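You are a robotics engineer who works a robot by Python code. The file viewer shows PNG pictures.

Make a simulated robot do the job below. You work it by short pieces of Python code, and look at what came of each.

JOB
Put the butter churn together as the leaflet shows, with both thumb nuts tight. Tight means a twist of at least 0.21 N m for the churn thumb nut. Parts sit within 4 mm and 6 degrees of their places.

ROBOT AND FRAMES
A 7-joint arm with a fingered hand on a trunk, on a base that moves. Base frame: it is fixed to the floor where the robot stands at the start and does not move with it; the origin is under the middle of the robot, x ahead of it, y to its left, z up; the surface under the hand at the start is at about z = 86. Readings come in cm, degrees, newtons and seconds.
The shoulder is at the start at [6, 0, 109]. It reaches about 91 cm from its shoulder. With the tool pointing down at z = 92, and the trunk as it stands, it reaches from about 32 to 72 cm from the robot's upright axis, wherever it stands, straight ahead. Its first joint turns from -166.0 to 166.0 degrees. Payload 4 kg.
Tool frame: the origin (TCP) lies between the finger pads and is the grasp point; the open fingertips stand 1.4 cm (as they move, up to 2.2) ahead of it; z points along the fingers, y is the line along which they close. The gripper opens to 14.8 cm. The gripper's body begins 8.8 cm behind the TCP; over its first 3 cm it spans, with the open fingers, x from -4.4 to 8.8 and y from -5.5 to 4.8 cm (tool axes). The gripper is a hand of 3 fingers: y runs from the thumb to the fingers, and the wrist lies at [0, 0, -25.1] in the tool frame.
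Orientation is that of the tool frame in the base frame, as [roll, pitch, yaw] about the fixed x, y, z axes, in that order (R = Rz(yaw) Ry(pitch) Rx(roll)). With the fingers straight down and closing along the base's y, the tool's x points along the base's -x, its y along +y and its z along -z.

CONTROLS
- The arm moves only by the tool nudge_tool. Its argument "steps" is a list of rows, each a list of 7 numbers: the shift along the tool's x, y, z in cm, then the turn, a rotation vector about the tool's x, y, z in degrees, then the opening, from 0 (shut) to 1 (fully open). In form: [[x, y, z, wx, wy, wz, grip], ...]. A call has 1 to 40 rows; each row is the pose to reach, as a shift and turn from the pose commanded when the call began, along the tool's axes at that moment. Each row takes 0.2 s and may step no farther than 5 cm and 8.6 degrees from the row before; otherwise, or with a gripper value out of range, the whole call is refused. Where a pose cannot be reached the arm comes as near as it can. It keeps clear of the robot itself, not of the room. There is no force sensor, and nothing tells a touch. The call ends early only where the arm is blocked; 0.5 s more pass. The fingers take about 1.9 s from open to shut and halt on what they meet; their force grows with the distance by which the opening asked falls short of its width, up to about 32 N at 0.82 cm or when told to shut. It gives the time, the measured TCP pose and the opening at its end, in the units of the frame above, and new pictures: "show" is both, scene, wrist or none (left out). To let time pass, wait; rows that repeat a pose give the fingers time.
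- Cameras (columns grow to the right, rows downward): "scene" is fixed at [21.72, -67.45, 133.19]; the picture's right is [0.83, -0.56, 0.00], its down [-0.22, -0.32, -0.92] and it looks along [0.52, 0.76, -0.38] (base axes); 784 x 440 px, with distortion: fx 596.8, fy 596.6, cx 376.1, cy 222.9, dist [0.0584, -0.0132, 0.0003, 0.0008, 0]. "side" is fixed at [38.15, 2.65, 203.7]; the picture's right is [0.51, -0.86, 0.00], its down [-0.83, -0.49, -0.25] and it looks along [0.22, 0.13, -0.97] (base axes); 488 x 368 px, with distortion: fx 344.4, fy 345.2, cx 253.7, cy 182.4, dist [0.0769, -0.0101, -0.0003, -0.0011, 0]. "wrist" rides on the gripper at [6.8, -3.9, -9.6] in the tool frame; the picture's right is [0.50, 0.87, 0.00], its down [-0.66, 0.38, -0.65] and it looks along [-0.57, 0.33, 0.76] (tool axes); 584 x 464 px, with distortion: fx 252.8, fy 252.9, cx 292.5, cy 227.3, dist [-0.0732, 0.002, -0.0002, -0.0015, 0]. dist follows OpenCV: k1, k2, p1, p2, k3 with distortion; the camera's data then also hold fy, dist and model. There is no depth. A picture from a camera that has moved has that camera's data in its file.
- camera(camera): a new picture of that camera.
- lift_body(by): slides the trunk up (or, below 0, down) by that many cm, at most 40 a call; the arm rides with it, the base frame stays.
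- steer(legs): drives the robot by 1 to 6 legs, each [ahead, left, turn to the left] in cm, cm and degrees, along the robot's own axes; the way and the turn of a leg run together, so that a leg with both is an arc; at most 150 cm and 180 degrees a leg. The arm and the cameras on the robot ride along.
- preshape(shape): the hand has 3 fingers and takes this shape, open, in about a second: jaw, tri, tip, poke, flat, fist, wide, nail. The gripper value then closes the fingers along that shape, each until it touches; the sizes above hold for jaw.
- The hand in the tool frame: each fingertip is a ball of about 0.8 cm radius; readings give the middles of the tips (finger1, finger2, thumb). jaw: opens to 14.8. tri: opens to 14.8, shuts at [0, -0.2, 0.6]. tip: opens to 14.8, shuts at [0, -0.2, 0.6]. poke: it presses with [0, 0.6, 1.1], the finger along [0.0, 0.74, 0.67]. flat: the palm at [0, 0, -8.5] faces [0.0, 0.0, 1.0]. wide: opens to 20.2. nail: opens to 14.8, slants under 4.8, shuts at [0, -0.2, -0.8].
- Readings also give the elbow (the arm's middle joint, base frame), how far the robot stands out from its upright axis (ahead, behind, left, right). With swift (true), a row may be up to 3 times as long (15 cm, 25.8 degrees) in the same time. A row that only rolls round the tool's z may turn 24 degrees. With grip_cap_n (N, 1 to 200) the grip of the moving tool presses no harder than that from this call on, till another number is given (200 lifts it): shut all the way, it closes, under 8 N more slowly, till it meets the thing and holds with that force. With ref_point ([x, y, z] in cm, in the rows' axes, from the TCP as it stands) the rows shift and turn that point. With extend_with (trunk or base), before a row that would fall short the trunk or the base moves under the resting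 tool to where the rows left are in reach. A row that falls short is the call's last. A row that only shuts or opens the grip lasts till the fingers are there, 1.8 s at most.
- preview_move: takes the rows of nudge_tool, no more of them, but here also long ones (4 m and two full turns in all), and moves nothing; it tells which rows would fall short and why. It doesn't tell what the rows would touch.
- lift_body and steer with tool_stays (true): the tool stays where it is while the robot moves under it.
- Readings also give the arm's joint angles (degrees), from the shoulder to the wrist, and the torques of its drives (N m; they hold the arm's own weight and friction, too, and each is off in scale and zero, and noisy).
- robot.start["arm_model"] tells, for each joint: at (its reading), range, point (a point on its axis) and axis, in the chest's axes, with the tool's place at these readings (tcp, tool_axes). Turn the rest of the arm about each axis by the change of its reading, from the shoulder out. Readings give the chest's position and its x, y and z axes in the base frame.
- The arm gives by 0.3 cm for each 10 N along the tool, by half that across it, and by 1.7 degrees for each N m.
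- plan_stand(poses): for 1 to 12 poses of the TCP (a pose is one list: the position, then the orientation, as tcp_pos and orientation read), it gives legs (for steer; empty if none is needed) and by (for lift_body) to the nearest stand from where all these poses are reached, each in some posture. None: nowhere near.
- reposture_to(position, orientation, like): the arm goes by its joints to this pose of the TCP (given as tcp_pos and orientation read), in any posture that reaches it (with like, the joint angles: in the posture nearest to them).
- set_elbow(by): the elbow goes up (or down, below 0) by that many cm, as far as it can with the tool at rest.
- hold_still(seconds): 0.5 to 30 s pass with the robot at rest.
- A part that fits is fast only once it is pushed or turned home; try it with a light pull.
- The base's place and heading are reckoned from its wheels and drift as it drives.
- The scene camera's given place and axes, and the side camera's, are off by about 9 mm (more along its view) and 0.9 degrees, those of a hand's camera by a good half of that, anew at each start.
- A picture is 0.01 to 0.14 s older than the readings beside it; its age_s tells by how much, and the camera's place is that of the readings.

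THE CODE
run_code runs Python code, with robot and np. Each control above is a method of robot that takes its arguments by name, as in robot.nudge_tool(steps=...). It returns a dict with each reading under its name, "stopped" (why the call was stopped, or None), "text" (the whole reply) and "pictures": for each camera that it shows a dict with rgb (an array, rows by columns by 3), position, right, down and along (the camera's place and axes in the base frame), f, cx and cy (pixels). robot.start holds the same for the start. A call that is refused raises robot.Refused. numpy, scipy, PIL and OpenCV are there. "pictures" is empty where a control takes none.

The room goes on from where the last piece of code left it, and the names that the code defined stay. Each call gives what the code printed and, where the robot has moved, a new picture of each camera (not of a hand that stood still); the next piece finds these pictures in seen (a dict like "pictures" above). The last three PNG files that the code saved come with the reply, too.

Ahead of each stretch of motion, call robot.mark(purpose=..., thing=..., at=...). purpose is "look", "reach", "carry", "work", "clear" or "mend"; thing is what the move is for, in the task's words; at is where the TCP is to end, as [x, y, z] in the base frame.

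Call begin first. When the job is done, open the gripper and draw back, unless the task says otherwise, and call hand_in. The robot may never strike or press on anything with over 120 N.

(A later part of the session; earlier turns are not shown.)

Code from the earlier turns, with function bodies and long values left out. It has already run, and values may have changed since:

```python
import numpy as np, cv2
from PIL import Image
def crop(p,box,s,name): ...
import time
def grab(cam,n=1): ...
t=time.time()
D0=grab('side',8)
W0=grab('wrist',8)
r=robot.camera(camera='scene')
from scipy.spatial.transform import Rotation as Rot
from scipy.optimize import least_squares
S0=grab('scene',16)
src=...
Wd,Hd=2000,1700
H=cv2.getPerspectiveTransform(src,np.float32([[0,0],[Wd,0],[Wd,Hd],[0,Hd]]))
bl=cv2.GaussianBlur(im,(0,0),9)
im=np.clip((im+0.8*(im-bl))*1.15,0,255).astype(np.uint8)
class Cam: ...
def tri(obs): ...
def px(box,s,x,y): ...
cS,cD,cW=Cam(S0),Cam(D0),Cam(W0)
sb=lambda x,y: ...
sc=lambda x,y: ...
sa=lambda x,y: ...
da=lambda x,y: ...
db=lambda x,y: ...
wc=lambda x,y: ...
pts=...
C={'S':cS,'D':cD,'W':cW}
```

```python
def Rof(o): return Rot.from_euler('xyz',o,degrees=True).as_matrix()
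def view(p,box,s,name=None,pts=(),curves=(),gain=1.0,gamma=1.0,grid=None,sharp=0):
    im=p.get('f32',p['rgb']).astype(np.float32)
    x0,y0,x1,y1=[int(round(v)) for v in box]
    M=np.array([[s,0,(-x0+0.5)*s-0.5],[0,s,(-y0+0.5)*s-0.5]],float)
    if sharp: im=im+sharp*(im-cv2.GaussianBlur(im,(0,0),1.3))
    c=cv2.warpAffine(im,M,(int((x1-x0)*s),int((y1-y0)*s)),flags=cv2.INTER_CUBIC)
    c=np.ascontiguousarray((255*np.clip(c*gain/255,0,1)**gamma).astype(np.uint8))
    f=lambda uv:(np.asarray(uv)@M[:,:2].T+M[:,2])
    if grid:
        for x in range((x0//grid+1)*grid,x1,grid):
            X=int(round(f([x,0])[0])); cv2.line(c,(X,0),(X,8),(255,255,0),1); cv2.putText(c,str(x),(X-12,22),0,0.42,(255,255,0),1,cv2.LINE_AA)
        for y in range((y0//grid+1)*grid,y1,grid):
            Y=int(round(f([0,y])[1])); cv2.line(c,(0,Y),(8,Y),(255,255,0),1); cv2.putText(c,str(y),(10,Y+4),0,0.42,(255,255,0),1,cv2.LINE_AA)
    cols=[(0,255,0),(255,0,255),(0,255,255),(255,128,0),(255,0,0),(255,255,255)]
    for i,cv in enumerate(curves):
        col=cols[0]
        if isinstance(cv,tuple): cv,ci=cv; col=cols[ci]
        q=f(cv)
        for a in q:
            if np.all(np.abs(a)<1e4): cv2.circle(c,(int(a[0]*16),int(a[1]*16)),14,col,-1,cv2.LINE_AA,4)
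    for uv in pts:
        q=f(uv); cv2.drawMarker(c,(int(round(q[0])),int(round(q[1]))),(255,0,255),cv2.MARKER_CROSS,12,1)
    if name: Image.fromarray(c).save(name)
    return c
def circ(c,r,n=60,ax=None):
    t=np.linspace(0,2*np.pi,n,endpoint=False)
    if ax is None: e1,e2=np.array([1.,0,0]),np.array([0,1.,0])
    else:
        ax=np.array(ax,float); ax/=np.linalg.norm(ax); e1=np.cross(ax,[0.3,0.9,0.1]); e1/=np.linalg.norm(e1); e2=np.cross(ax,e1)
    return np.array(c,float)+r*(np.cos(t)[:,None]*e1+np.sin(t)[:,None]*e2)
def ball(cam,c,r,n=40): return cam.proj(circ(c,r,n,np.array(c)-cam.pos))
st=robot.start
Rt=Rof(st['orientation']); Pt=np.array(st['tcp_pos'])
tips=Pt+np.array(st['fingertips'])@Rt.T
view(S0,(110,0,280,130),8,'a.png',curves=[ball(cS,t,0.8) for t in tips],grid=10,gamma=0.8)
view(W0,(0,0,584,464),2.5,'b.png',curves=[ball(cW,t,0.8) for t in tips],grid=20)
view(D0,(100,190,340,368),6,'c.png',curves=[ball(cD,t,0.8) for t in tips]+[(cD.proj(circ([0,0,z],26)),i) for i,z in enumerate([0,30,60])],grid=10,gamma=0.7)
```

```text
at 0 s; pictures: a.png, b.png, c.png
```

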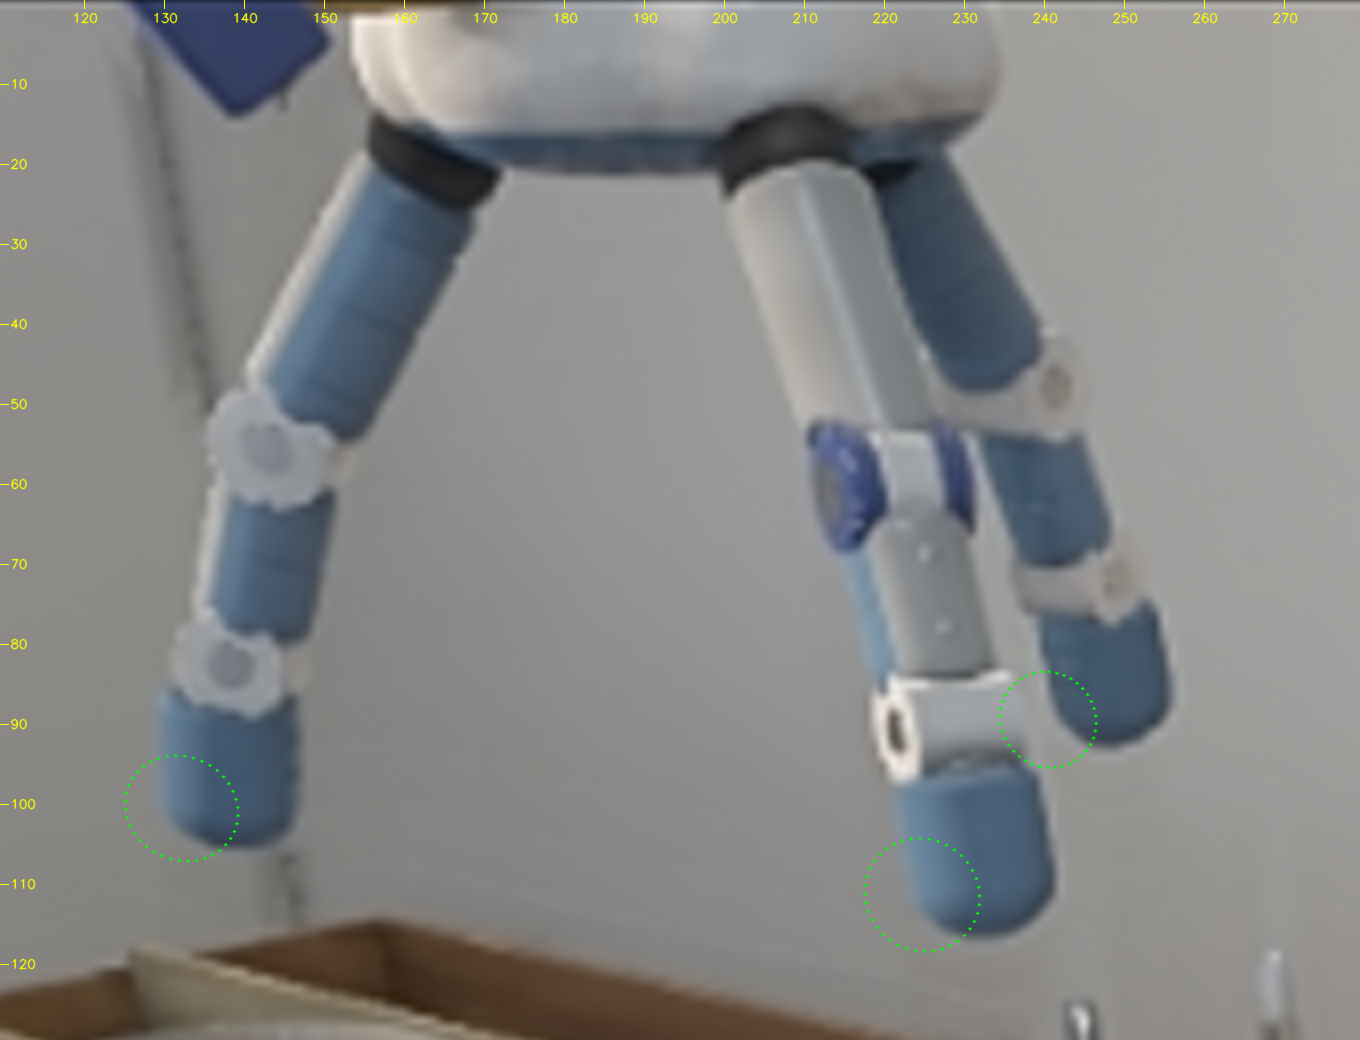

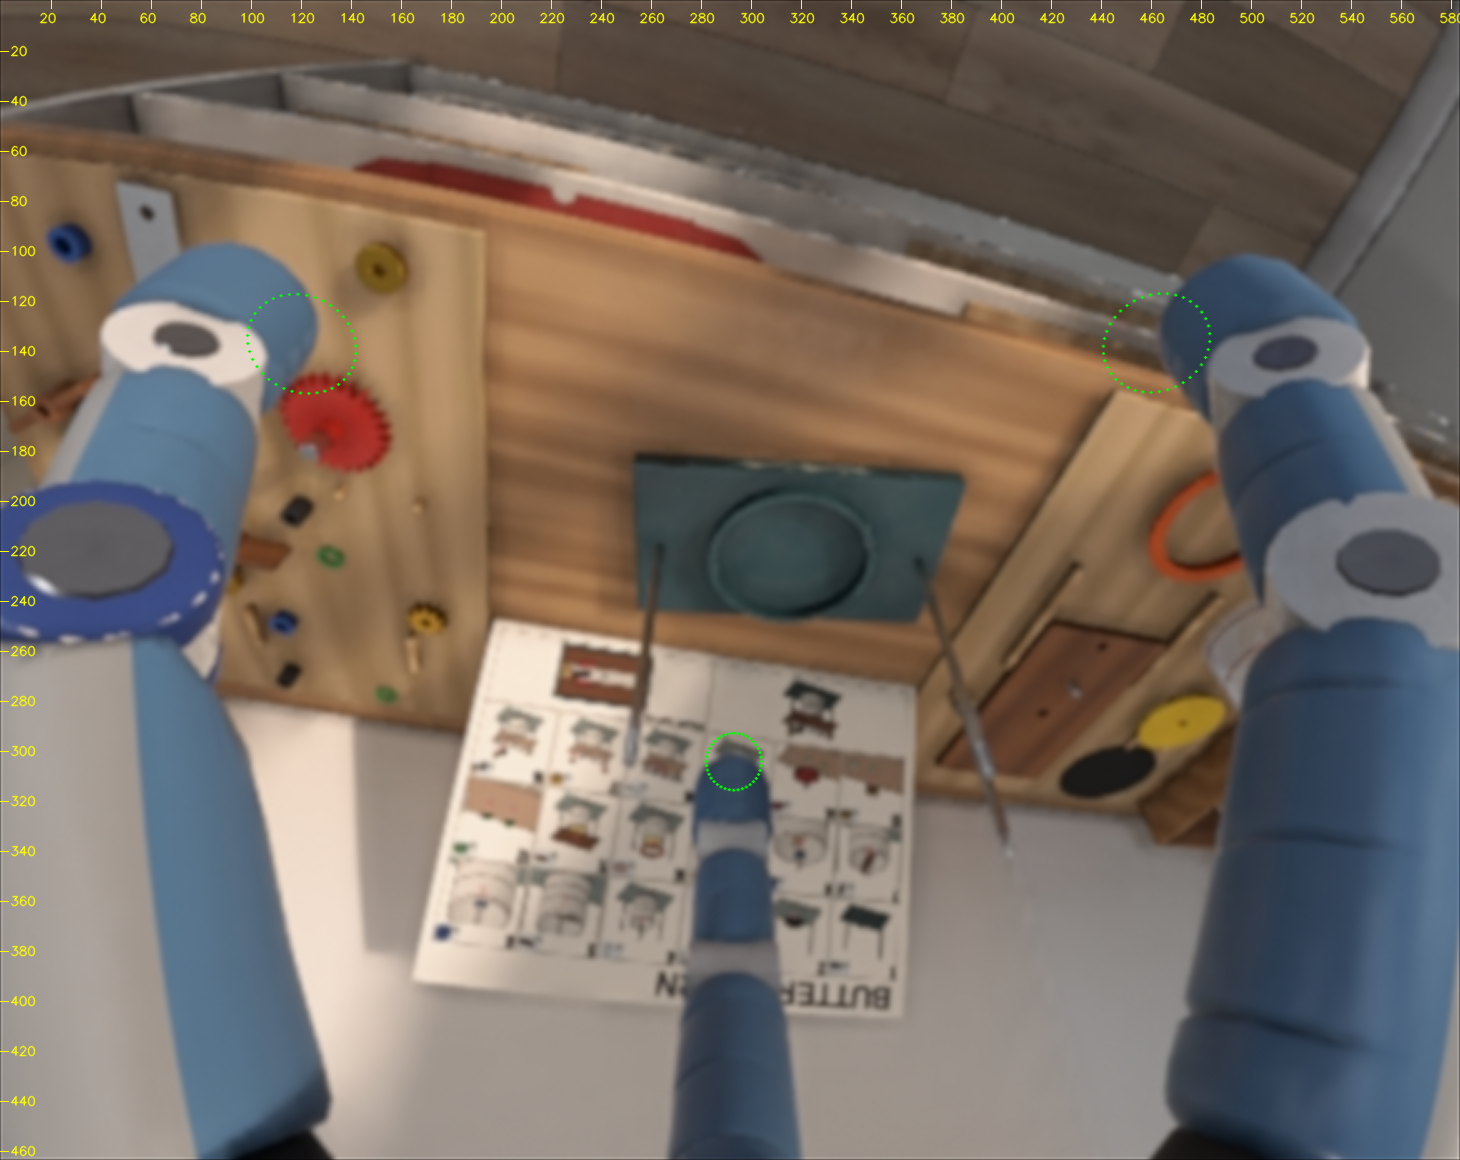

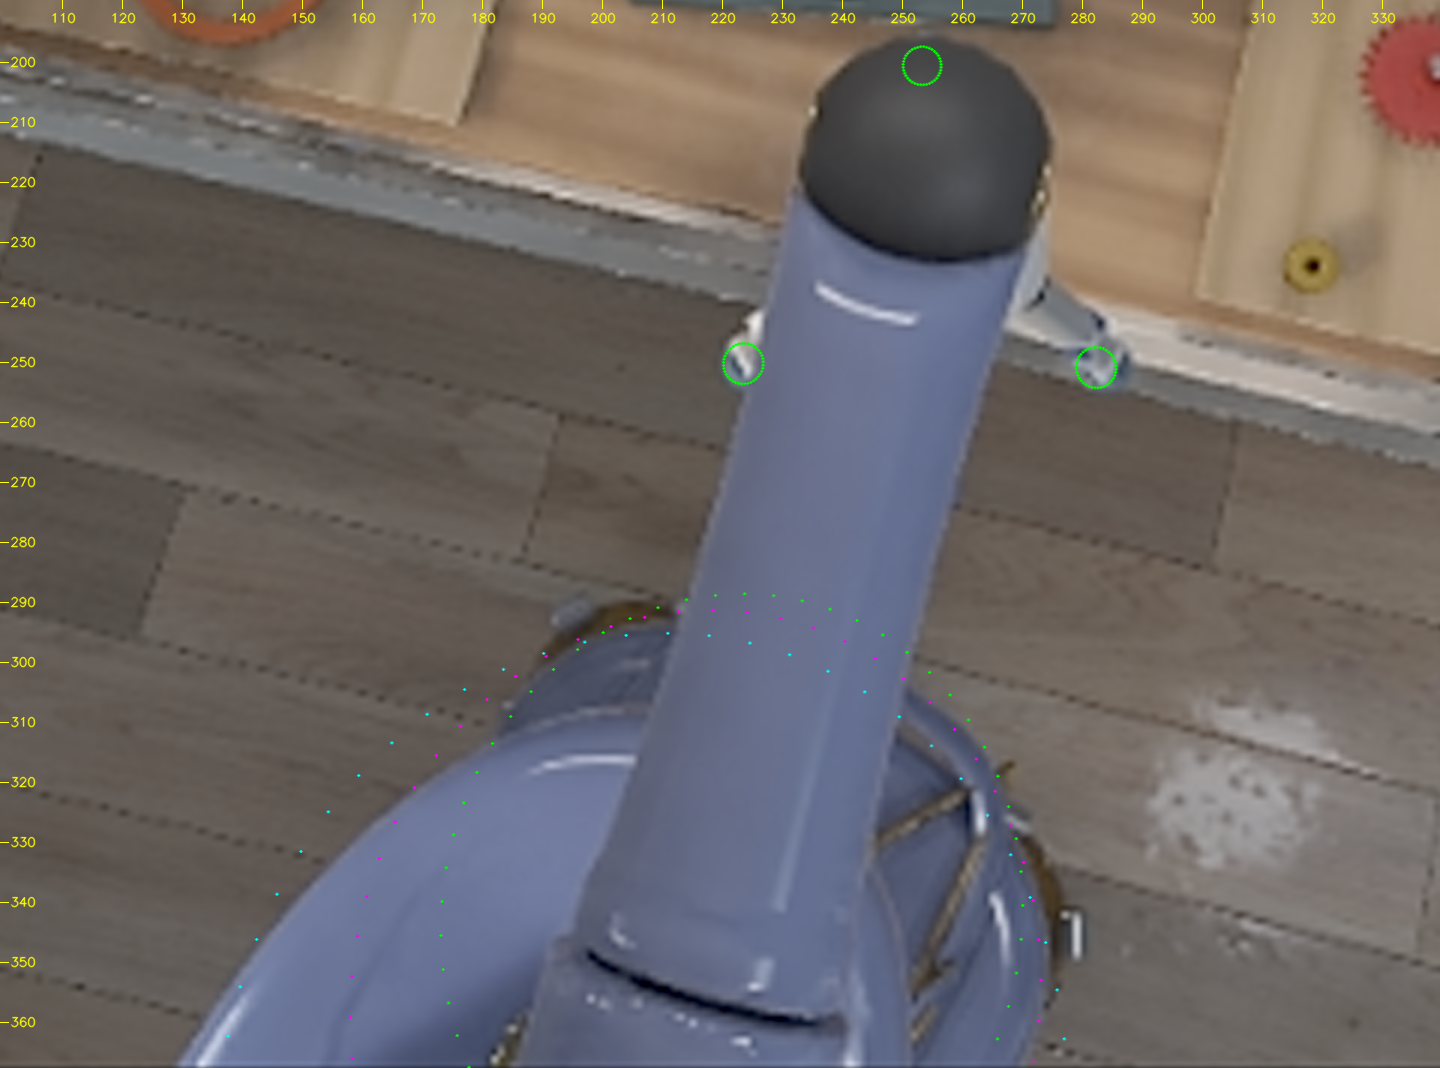

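```python
pts['shaft_t']['W']=pts['postL_t'].pop('W')
c1=view(W0,(370,280,420,350),12,grid=10,sharp=1)
c2=view(W0,(230,270,280,340),12,grid=10,sharp=1)
Image.fromarray(np.hstack([c1,c2])).save('a.png')
view(S0,(170,145,280,215),13,'b.png',grid=5,gamma=0.7)
view(S0,(100,115,200,235),11,'c.png',grid=5,gamma=0.9)
```

```text
at 0 s; pictures: a.png, b.png, c.png
```

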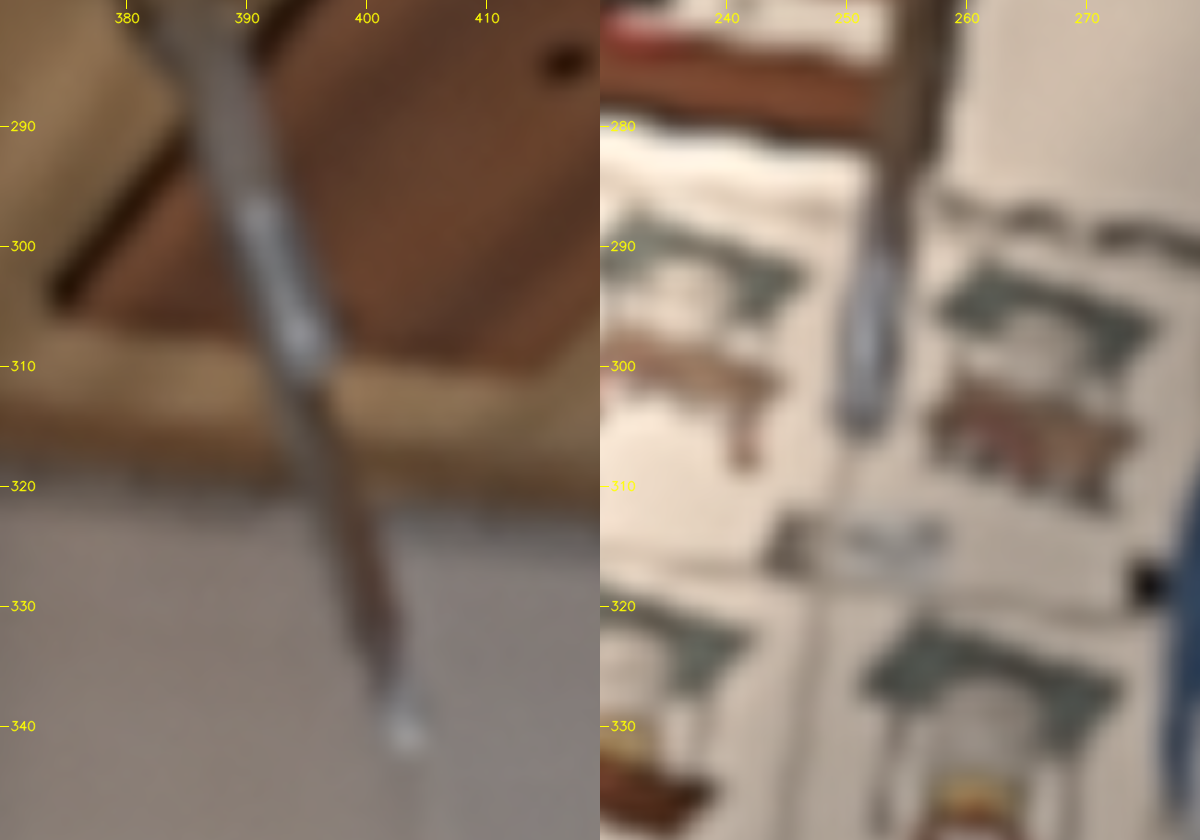

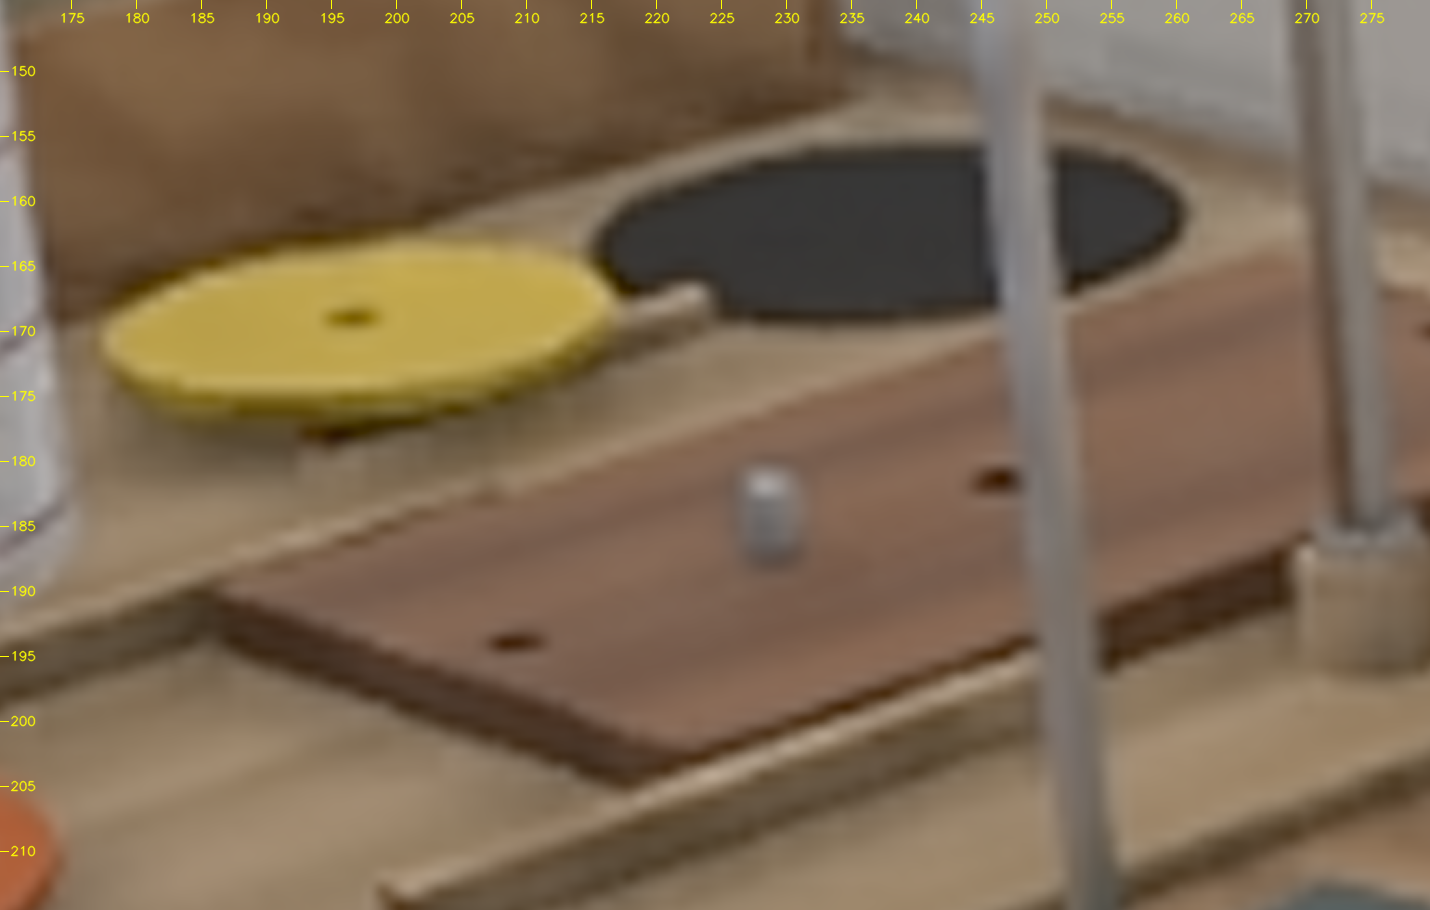

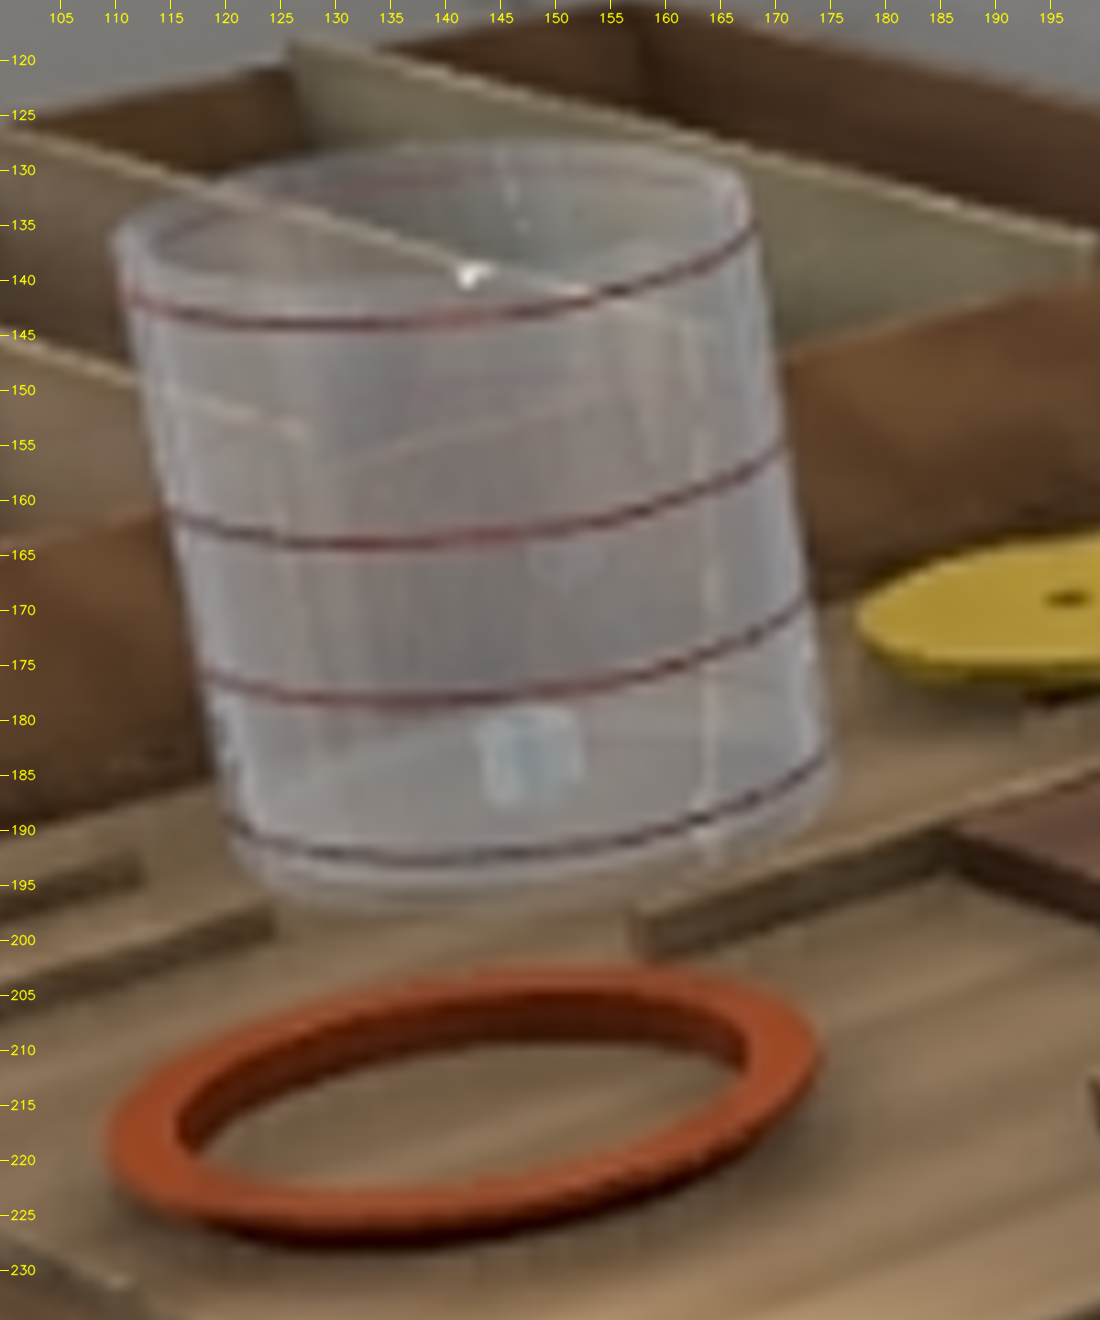

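```python
pts['postL_t']['W']=np.array([395.6,310.5]); pts['postR_t']['W']=np.array([251.4,304.6]); pts['shaft_t']['W']=np.array([403.6,341.3])
# nominal wrist camera in the tool frame
wp0=(cW.pos-Pt)@Rt; wR0=cW.R@Rt
print(wp0,wR0)
def mkfixed(p,v):
    c0=Cam(p); return Cam(p,c0.pos+v[:3],Rot.from_rotvec(np.radians(v[3:6])).as_matrix()@c0.R)
def mkwrist(p,P,R,v):
    Rw=Rot.from_rotvec(np.radians(v[3:6])).as_matrix()@wR0
    return Cam(p,P+R@(wp0+v[:3]),Rw@R.T)
names=list(pts); X0=np.array([tri([(C[c],uv) for c,uv in pts[k].items()])[0] for k in names])
tipT=np.array(st['fingertips']); 
# tip ends (lowest point) seen in the scene picture: centre of a 0.9 ball
tipS=[np.array([138.3,97.6]),np.array([247.9,85.7]),np.array([232.2,108.3])]
same=[['boardR_FL','boardR_BR','boardL_FR','boardL_FL'],['baseFL','baseFR','baseBR','baseBL','postL_b','postR_b'],['br_h0','br_h1','br_h2','br_h3'],['lid_h0','lid_h2','lid_h3'],['nutA','nutB'],['blueA','blueB'],['blkA','blkB'],['greenA','greenB'],['padA','padB'],['postL_t','postR_t'],['leafTL','leafTR'],['leafBL','leafBR']]
vert=[('postL_b','postL_t'),('postR_b','postR_t'),('shaft_t','shaft_f'),('jartop','jarpin')]
def res(v):
    cs={'S':mkfixed(S0,v[0:6]),'D':mkfixed(D0,v[6:12]),'W':mkwrist(W0,Pt,Rt,v[12:18])}
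    X=dict(zip(names,v[18:].reshape(-1,3))); r=[]
    for c in 'SDW':
        ks=[k for k in names if c in pts[k]]
        r.append(((cs[c].proj(np.array([X[k] for k in ks]))-np.array([pts[k][c] for k in ks]))/0.5).ravel())
    r.append(v[0:3]/0.7); r.append(v[3:6]/0.55); r.append(v[6:9]/0.7); r.append(v[9:12]/0.55); r.append(v[12:15]/0.4); r.append(v[15:18]/0.35)
    T=Pt+(tipT-[0,0,0.15])@Rt.T
    r.append(((cs['S'].proj(T)-np.array(tipS))/0.8).ravel())
    for g in same:
        z=np.array([X[k][2] for k in g]); r.append((z-z.mean())/0.05)
    for a,b in vert: r.append((X[a][:2]-X[b][:2])/0.1)
    return np.concatenate(r)
sol=least_squares(res,np.r_[np.zeros(18),X0.ravel()],loss='soft_l1',f_scale=1.5)
v=sol.x; print(sol.cost,v[:18].reshape(3,6))
cov=np.linalg.inv(sol.jac.T@sol.jac); print(np.sqrt(np.diag(cov))[:18].reshape(3,6))
vS,vD,vW=v[0:6].copy(),v[6:12].copy(),v[12:18].copy()
cS,cD,cW=mkfixed(S0,vS),mkfixed(D0,vD),mkwrist(W0,Pt,Rt,vW); C={'S':cS,'D':cD,'W':cW}
M=dict(zip(names,v[18:].reshape(-1,3)))
for k in names: print(k,np.round(M[k],2),*[np.round(C[c].proj(M[k])-uv,1) for c,uv in pts[k].items()])
```

```text
[ 6.807 -3.945 -9.499] [[ 0.501  0.865  0.001]
 [-0.656  0.38  -0.653]
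 [-0.565  0.326  0.758]]
32.99335828957639 [[-0.112  0.625  0.214  0.593  0.516 -0.567]
 [-0.264 -0.336 -0.056  0.002  0.063 -0.605]
 [-0.655 -0.024  1.142 -0.197 -0.045  0.316]]
[[0.357 0.455 0.195 0.122 0.232 0.124]
 [0.387 0.441 0.539 0.235 0.174 0.251]
 [0.15  0.341 0.151 0.152 0.182 0.203]]
nutA [59.31 -9.52 88.4 ] [0.1 0. ] [ 0.1 -0.1] [ 0.2 -0.1]
blueA [ 67.18 -28.65  88.28] [ 0.  -0.1] [-0.  -0.3] [-0.1 -0.2]
br_h0 [ 62.82 -23.53  87.78] [ 0.  -0.1] [-0.1 -0.2] [-0.1 -0.2]
br_h1 [ 67.95 -22.32  87.8 ] [0.  0.1] [-0.1 -0.1]
br_h2 [ 72.93 -21.18  87.79] [-0.1  0. ] [ 0.2 -0.1]
br_h3 [ 83.11 -18.76  87.8 ] [-0.   0.1] [-0.  -0.1]
redtop [ 72.03 -10.44  91.58] [ 0.3 -0.4] [ 0.1 -0.1] [ 0.3 -0.6]
greenA [85.84 -9.18 87.39] [0.  0.1] [-0.1  0.3] [-0.   0.2]
greenB [102.81  -1.44  87.39] [ 0.1 -0.1] [0.1 0.2] [ 0.3 -0.1]
pinion [88.44  0.02 88.17] [-0. -0.] [-0.  -0.1] [-0.  -0.1]
blueB [ 96.11 -12.    88.3 ] [ 0.2 -0.1] [-0.   0.3] [ 0.4 -0.1]
blkA [ 81.28 -11.97  88.98] [ 0.1 -0.1] [-0.1  0.3] [0.1 0. ]
blkB [103.74 -10.76  88.98] [-0.   0.1] [0.1 0.1] [0.1 0.1]
nutB [ 92.88 -17.25  88.38] [-0.  -0.1] [0.2 0.1]
padA [ 79.61 -29.42  89.96] [0.  0.1] [-0.4 -0.1] [-0.1  0.1]
padB [ 87.87 -16.71  89.95] [ 0.  -0.1] [0.  0.1]
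postL_b [60.65 33.16 88.19] [0.4 0. ] [-0.6 -0.7] [-0.1 -0.8]
postR_b [69.87 14.3  88.19] [-0.1  0.2] [-0.2 -0.4] [ 0.  -0.1]
postL_t [ 60.67  33.15 107.85] [ 0.1 -0.4] [0.2 0. ] [ 0.3 -0.2]
postR_t [ 69.85  14.33 107.87] [0.1 1. ] [-0.1  0.5] [-0.   0.6]
yel [63.25 74.07 88.34] [ 0.1 -0.1] [-0.1  0.1] [-0.  -0.1]
lid_h0 [59.79 55.6  88.13] [-0.1  0. ] [ 0.1 -0. ] [-0.   0.1]
lid_h2 [69.73 58.61 88.13] [0.8 0. ] [-0.1  0.2] [ 0.6 -0.1]
lid_h3 [79.7  61.72 88.13] [ 0.  -0.1] [-0.   0.1]
stub [64.89 57.11 89.54] [-0.  0.] [ 0.3 -0.2] [ 0.2 -0.1]
shaft_t [ 72.52  49.44 104.11] [ 0.2 -0.1] [0.1 0.1] [ 0.4 -0.2]
shaft_f [72.49 49.45 89.03] [-0.1  0.1] [ 0.5 -0.4]
mat [74.86 76.83 87.16] [-0.1  0.2] [0. 0.] [-0.   0.2]
ring [44.83 52.72 87.96] [ 0. -0.] [-0.  0.]
jartop [50.54 69.58 99.91] [-0.  -0.1] [0.2 0.1]
jarpin [50.54 69.56 89.16] [-0.2  0.1] [ 0.1 -0.4]
leafTL [ 88.55  49.61 112.55] [-0.1 -0.4] [-0.2 -0. ] [-0.3 -0.3]
leafTR [100.98   9.91 112.56] [-0.2 -0.1] [ 0.1 -0.3] [-0.1 -0.3]
leafBR [86.68  5.35 86.71] [-0.2  0.1] [0.3 0.1] [0.  0.3]
leafBL [74.4  45.26 86.72] [-0.3  0.4] [-0.1 -0. ] [-0.3  0.4]
baseFL [53.22 31.08 88.18] [0.  0.1] [ 0.2 -0. ] [0.2 0. ]
baseFR [64.08  9.31 88.15] [-0.5 -0.2] [-0.2  0.2] [-0.8  0.4]
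baseBR [77.16 15.79 88.19] [-0.2  0.5] [ 0.1 -0. ] [-0.1  0.4]
baseBL [66.21 37.81 88.16] [-0.2 -0.2] [0.  0.4] [-0.2  0.3]
boardR_FL [54.77 -4.94 86.82] [-0.3  0.1] [0.2 0.3] [-0.2  0.4]
boardR_BR [113.25 -26.32  86.83] [-0.1  0.2] [ 0.1 -0.3]
boardL_FR [42.37 36.22 86.81] [-0.2 -0.4] [-0.3  0.3] [-0.5  0.1]
boardL_FL [31.38 72.11 86.83] [0.2 0.2] [-0.2  0.1]
at 0 s; pictures: none, as the robot has not moved
```

```python
th=np.radians(16.9); U=np.array([np.cos(th),np.sin(th),0]); V=np.array([-np.sin(th),np.cos(th),0])
uv_=lambda X:(round(float(np.dot(X[:2],U[:2])),1),round(float(np.dot(X[:2],V[:2])),1))
for k in ['mat','jartop','shaft_f','yel','ring','lid_h2','padA','padB','blueA','blueB','greenA','greenB','pinion','redtop','blkA','blkB','br_h2','nutA','nutB','postL_b','postR_b','leafTL','leafTR','leafBL','leafBR','boardR_FL','boardR_BR','boardL_FR']: print(k,uv_(M[k]))
CH=(M['postL_b']+M['postR_b'])/2; print(CH,uv_(CH))
for k in ['mat','greenB','blkB']:
    for yaw in [197]:
        try:
            r=robot.plan_stand(poses=[[M[k][0],M[k][1],88.3,180,0,yaw-360]]); print(k,r['text'])
        except Exception as e: print(e)
def line(a,b,n=40): return np.linspace(np.array(a,float),np.array(b,float),n)
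cur=lambda c:[(c.proj(line(U*u+V*-65+[0,0,z],U*u+V*100+[0,0,z],80)),i) for i,(u,z) in enumerate([(49,86.2),(49,0),(52,0)])]
view(D0,(0,130,488,368),3.2,'a.png',curves=cur(cD),gamma=0.7)
view(W0,(0,0,584,200),2.7,'b.png',curves=cur(cW),gamma=0.7)
view(S0,(0,140,784,440),2,'c.png',curves=cur(cS),gamma=0.7)
```

```text
mat (94.0, 51.7)
jartop (68.6, 51.9)
shaft_f (83.7, 26.2)
yel (82.1, 52.5)
ring (58.2, 37.4)
lid_h2 (83.8, 35.8)
padA (67.6, -51.3)
padB (79.2, -41.5)
blueA (55.9, -46.9)
blueB (88.5, -39.4)
greenA (79.5, -33.7)
greenB (97.9, -31.3)
pinion (84.6, -25.7)
redtop (65.9, -30.9)
blkA (74.3, -35.1)
blkB (96.1, -40.4)
br_h2 (63.6, -41.5)
nutA (54.0, -26.3)
nutB (83.9, -43.5)
postL_b (67.7, 14.1)
postR_b (71.0, -6.6)
leafTL (99.1, 21.7)
leafTR (99.5, -19.9)
leafBL (84.3, 21.7)
leafBR (84.5, -20.1)
boardR_FL (51.0, -20.6)
boardR_BR (100.7, -58.1)
boardL_FR (51.1, 22.3)
[65.257 23.73  88.19 ] (69.3, 3.7)
mat legs: [[15.0, 45.0, 0.0], [0.0, 0.0, 15.0]]
by: 0.0
greenB legs: None
by: None
blkB legs: [[90.0, -67.5, 0.0], [0.0, 0.0, 30.0]]
by: 0.0
at 0 s; pictures: scene, wrist, side, a.png, b.png, c.png
```

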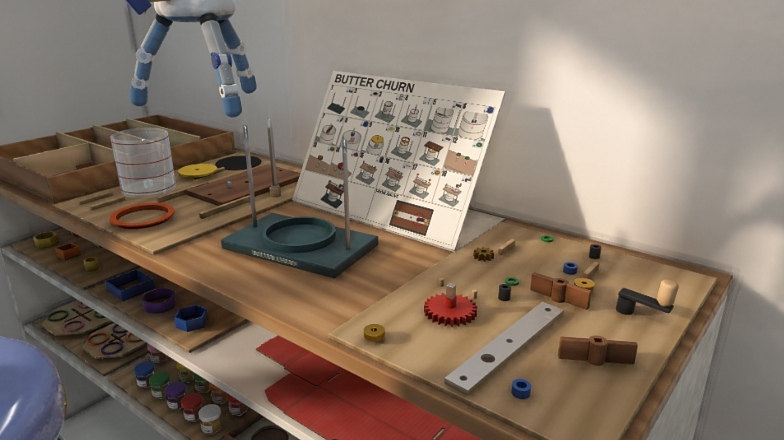

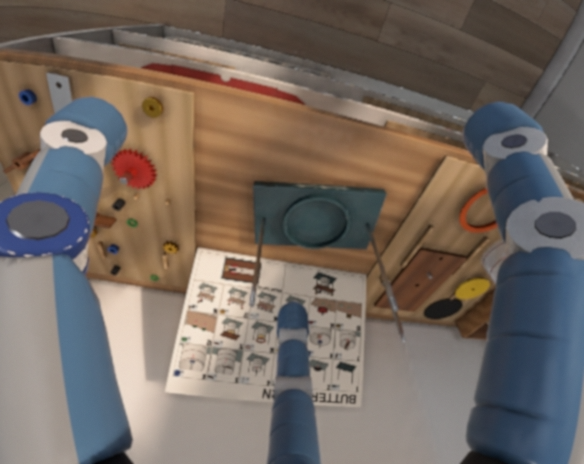

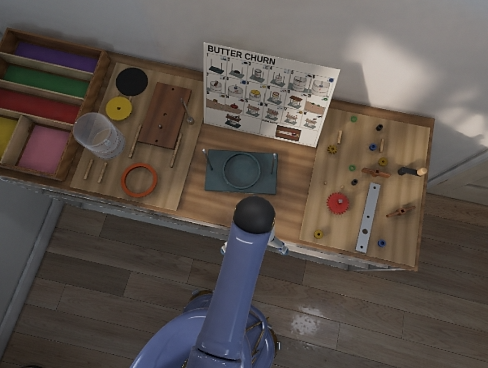

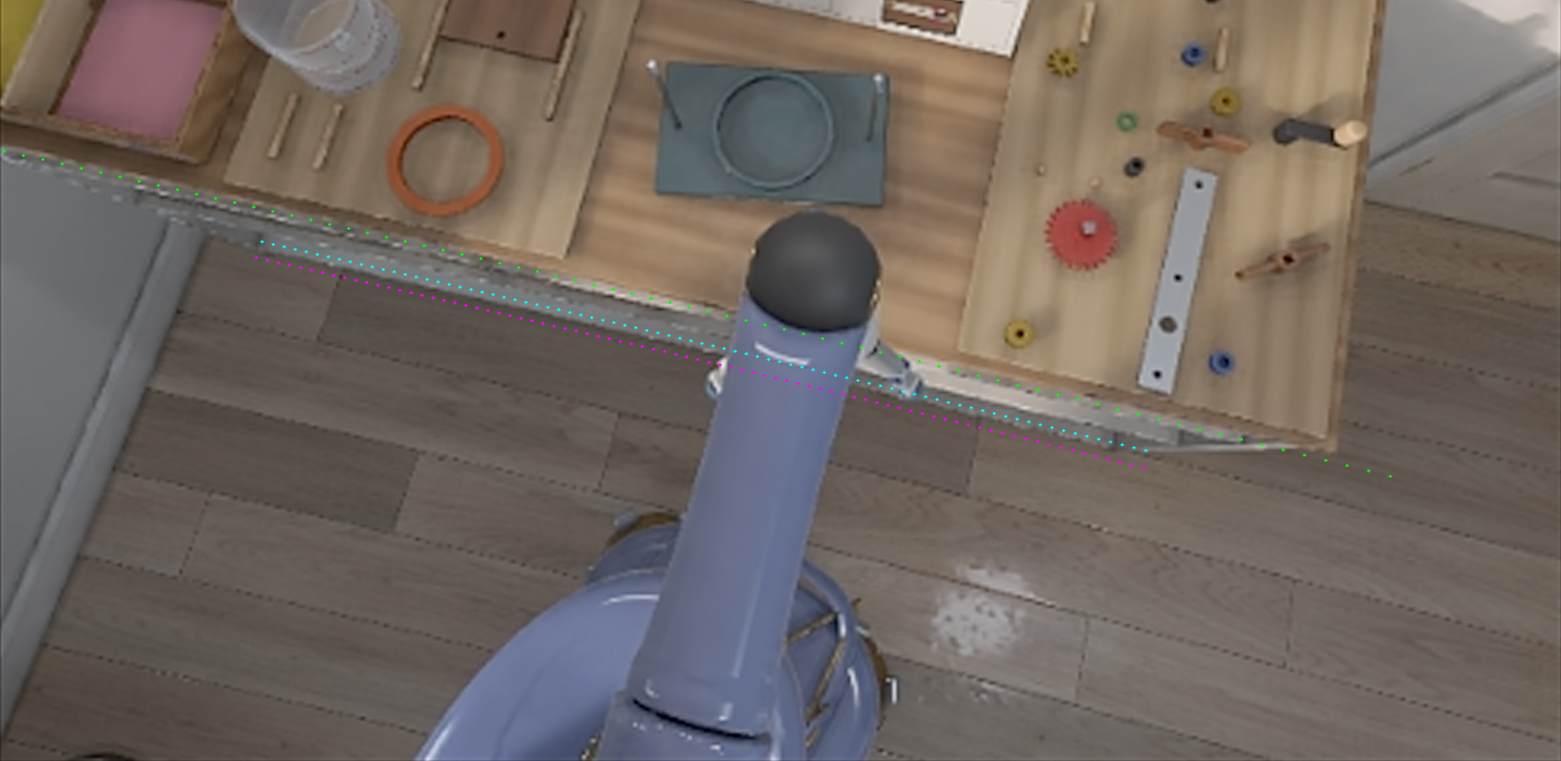

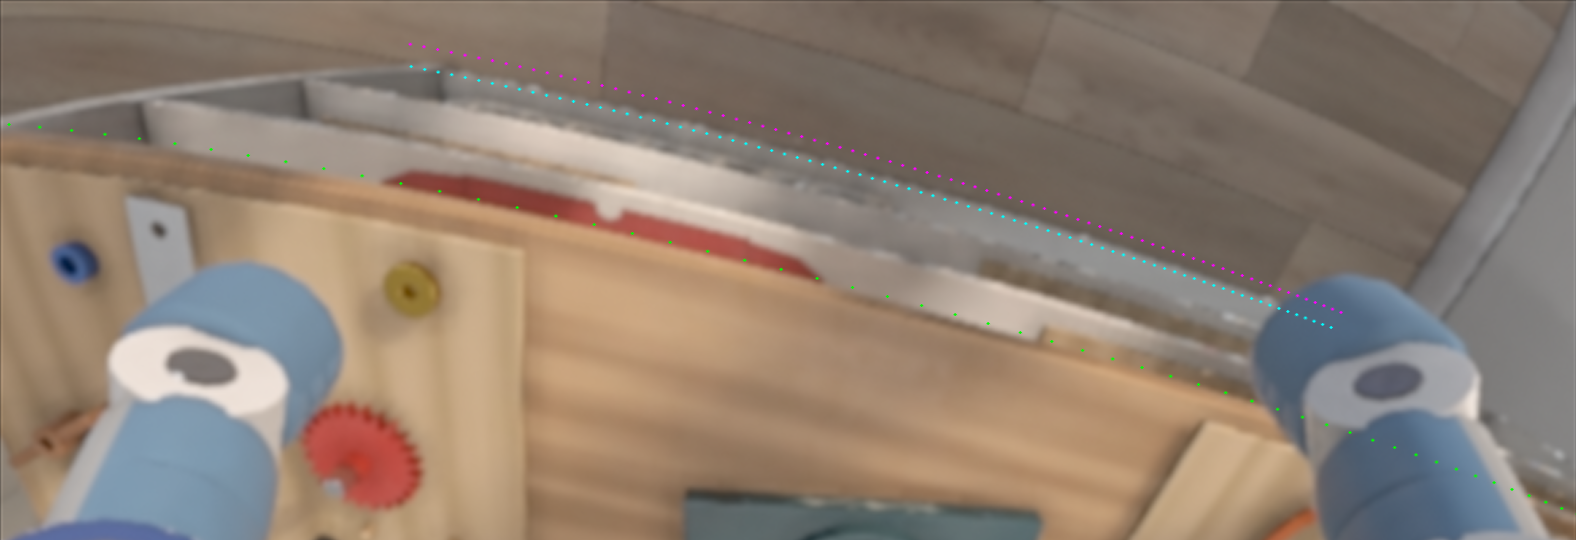

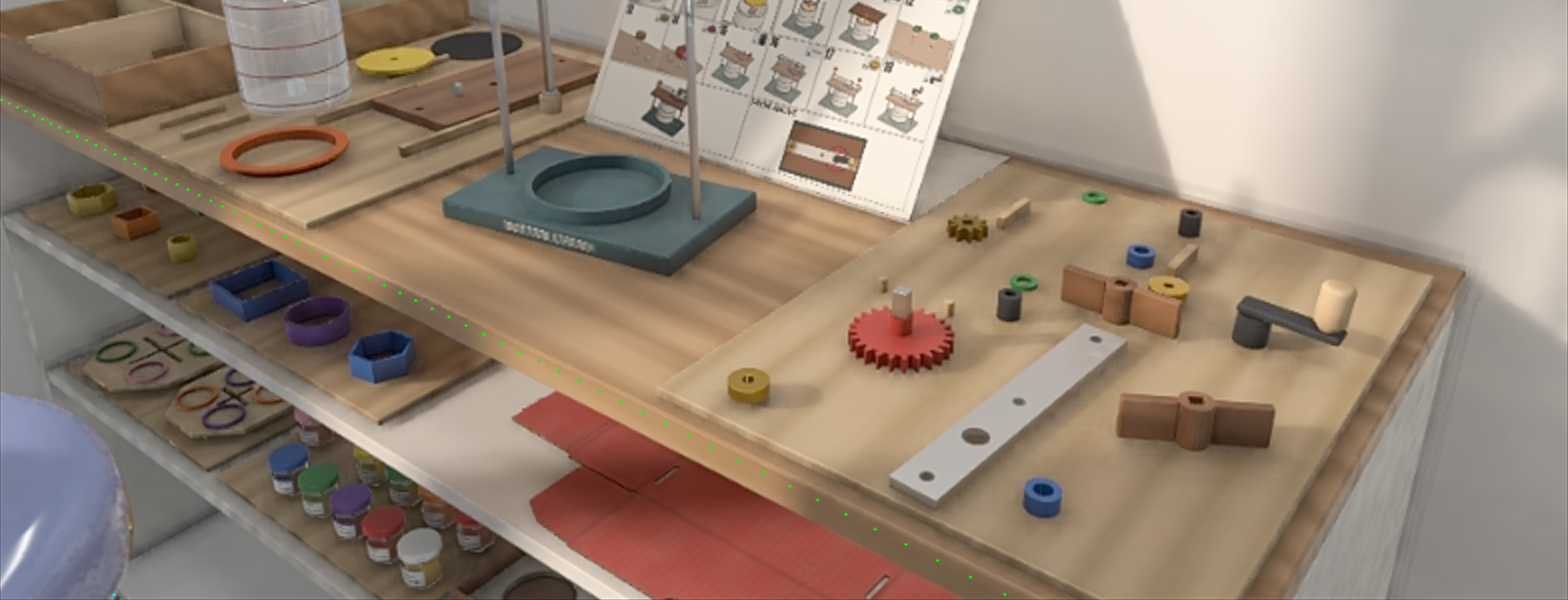

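```python
for p_ in [(195,291),(279,345),(250,304),(268,330),(184,309),(205,291)]:
    print(p_,[np.round(cD.onz(np.array(p_,float),z),1)[:2] for z in (5,15,30)])
def W_(u,v,z): return U*u+V*v+np.array([0,0,z])
for v_ in (-35,-20,0,35,50):
  for u_ in (90,94,96,98):
    P=W_(u_,v_,92 if abs(v_)>25 else 118)
    r=robot.plan_stand(poses=[[*P,180,0,-163]])
    L=r.get('legs')
    if L: print(v_,u_,L,r['by'],uv_(np.array(L[0][:2])))
    else: print(v_,u_,L)
```

```text
(195, 291) [array([13.5, 26.1]), array([14.7, 24.9]), array([16.6, 23.1])]
(279, 345) [array([ 13.2, -26.5]), array([ 14.5, -25. ]), array([ 16.3, -22.9])]
(250, 304) [array([22.8, -3.3]), array([23.5, -3. ]), array([24.7, -2.6])]
(268, 330) [array([ 16.5, -18. ]), array([ 17.6, -17. ]), array([ 19.2, -15.5])]
(184, 309) [array([ 3. , 26.2]), array([ 4.7, 25. ]), array([ 7.4, 23.2])]
(205, 291) [array([16.2, 21.3]), array([17.3, 20.4]), array([18.9, 18.9])]
-35 90 [[30.0, -15.0, 0.0]] 0.0 (24.3, -23.1)
-35 94 [[90.0, -67.5, 0.0], [0.0, 0.0, 30.0]] 0.0 (66.5, -90.7)
-35 96 [[90.0, -67.5, 0.0], [0.0, 0.0, 30.0]] 0.0 (66.5, -90.7)
-35 98 [[90.0, -67.5, 0.0], [0.0, 0.0, 30.0]] 0.0 (66.5, -90.7)
-20 90 None
-20 94 None
-20 96 None
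-20 98 None
0 90 None
0 94 None
0 96 None
0 98 None
35 90 [[15.0, 45.0, 0.0], [0.0, 0.0, 15.0]] 0.0 (27.4, 38.7)
35 94 [[15.0, 45.0, 0.0], [0.0, 0.0, 15.0]] 0.0 (27.4, 38.7)
35 96 None
35 98 None
50 90 [[15.0, 45.0, 0.0], [0.0, 0.0, 15.0]] 0.0 (27.4, 38.7)
50 94 [[15.0, 45.0, 0.0], [0.0, 0.0, 15.0]] 0.0 (27.4, 38.7)
50 96 None
50 98 None
at 0 s; pictures: scene, wrist, side
```

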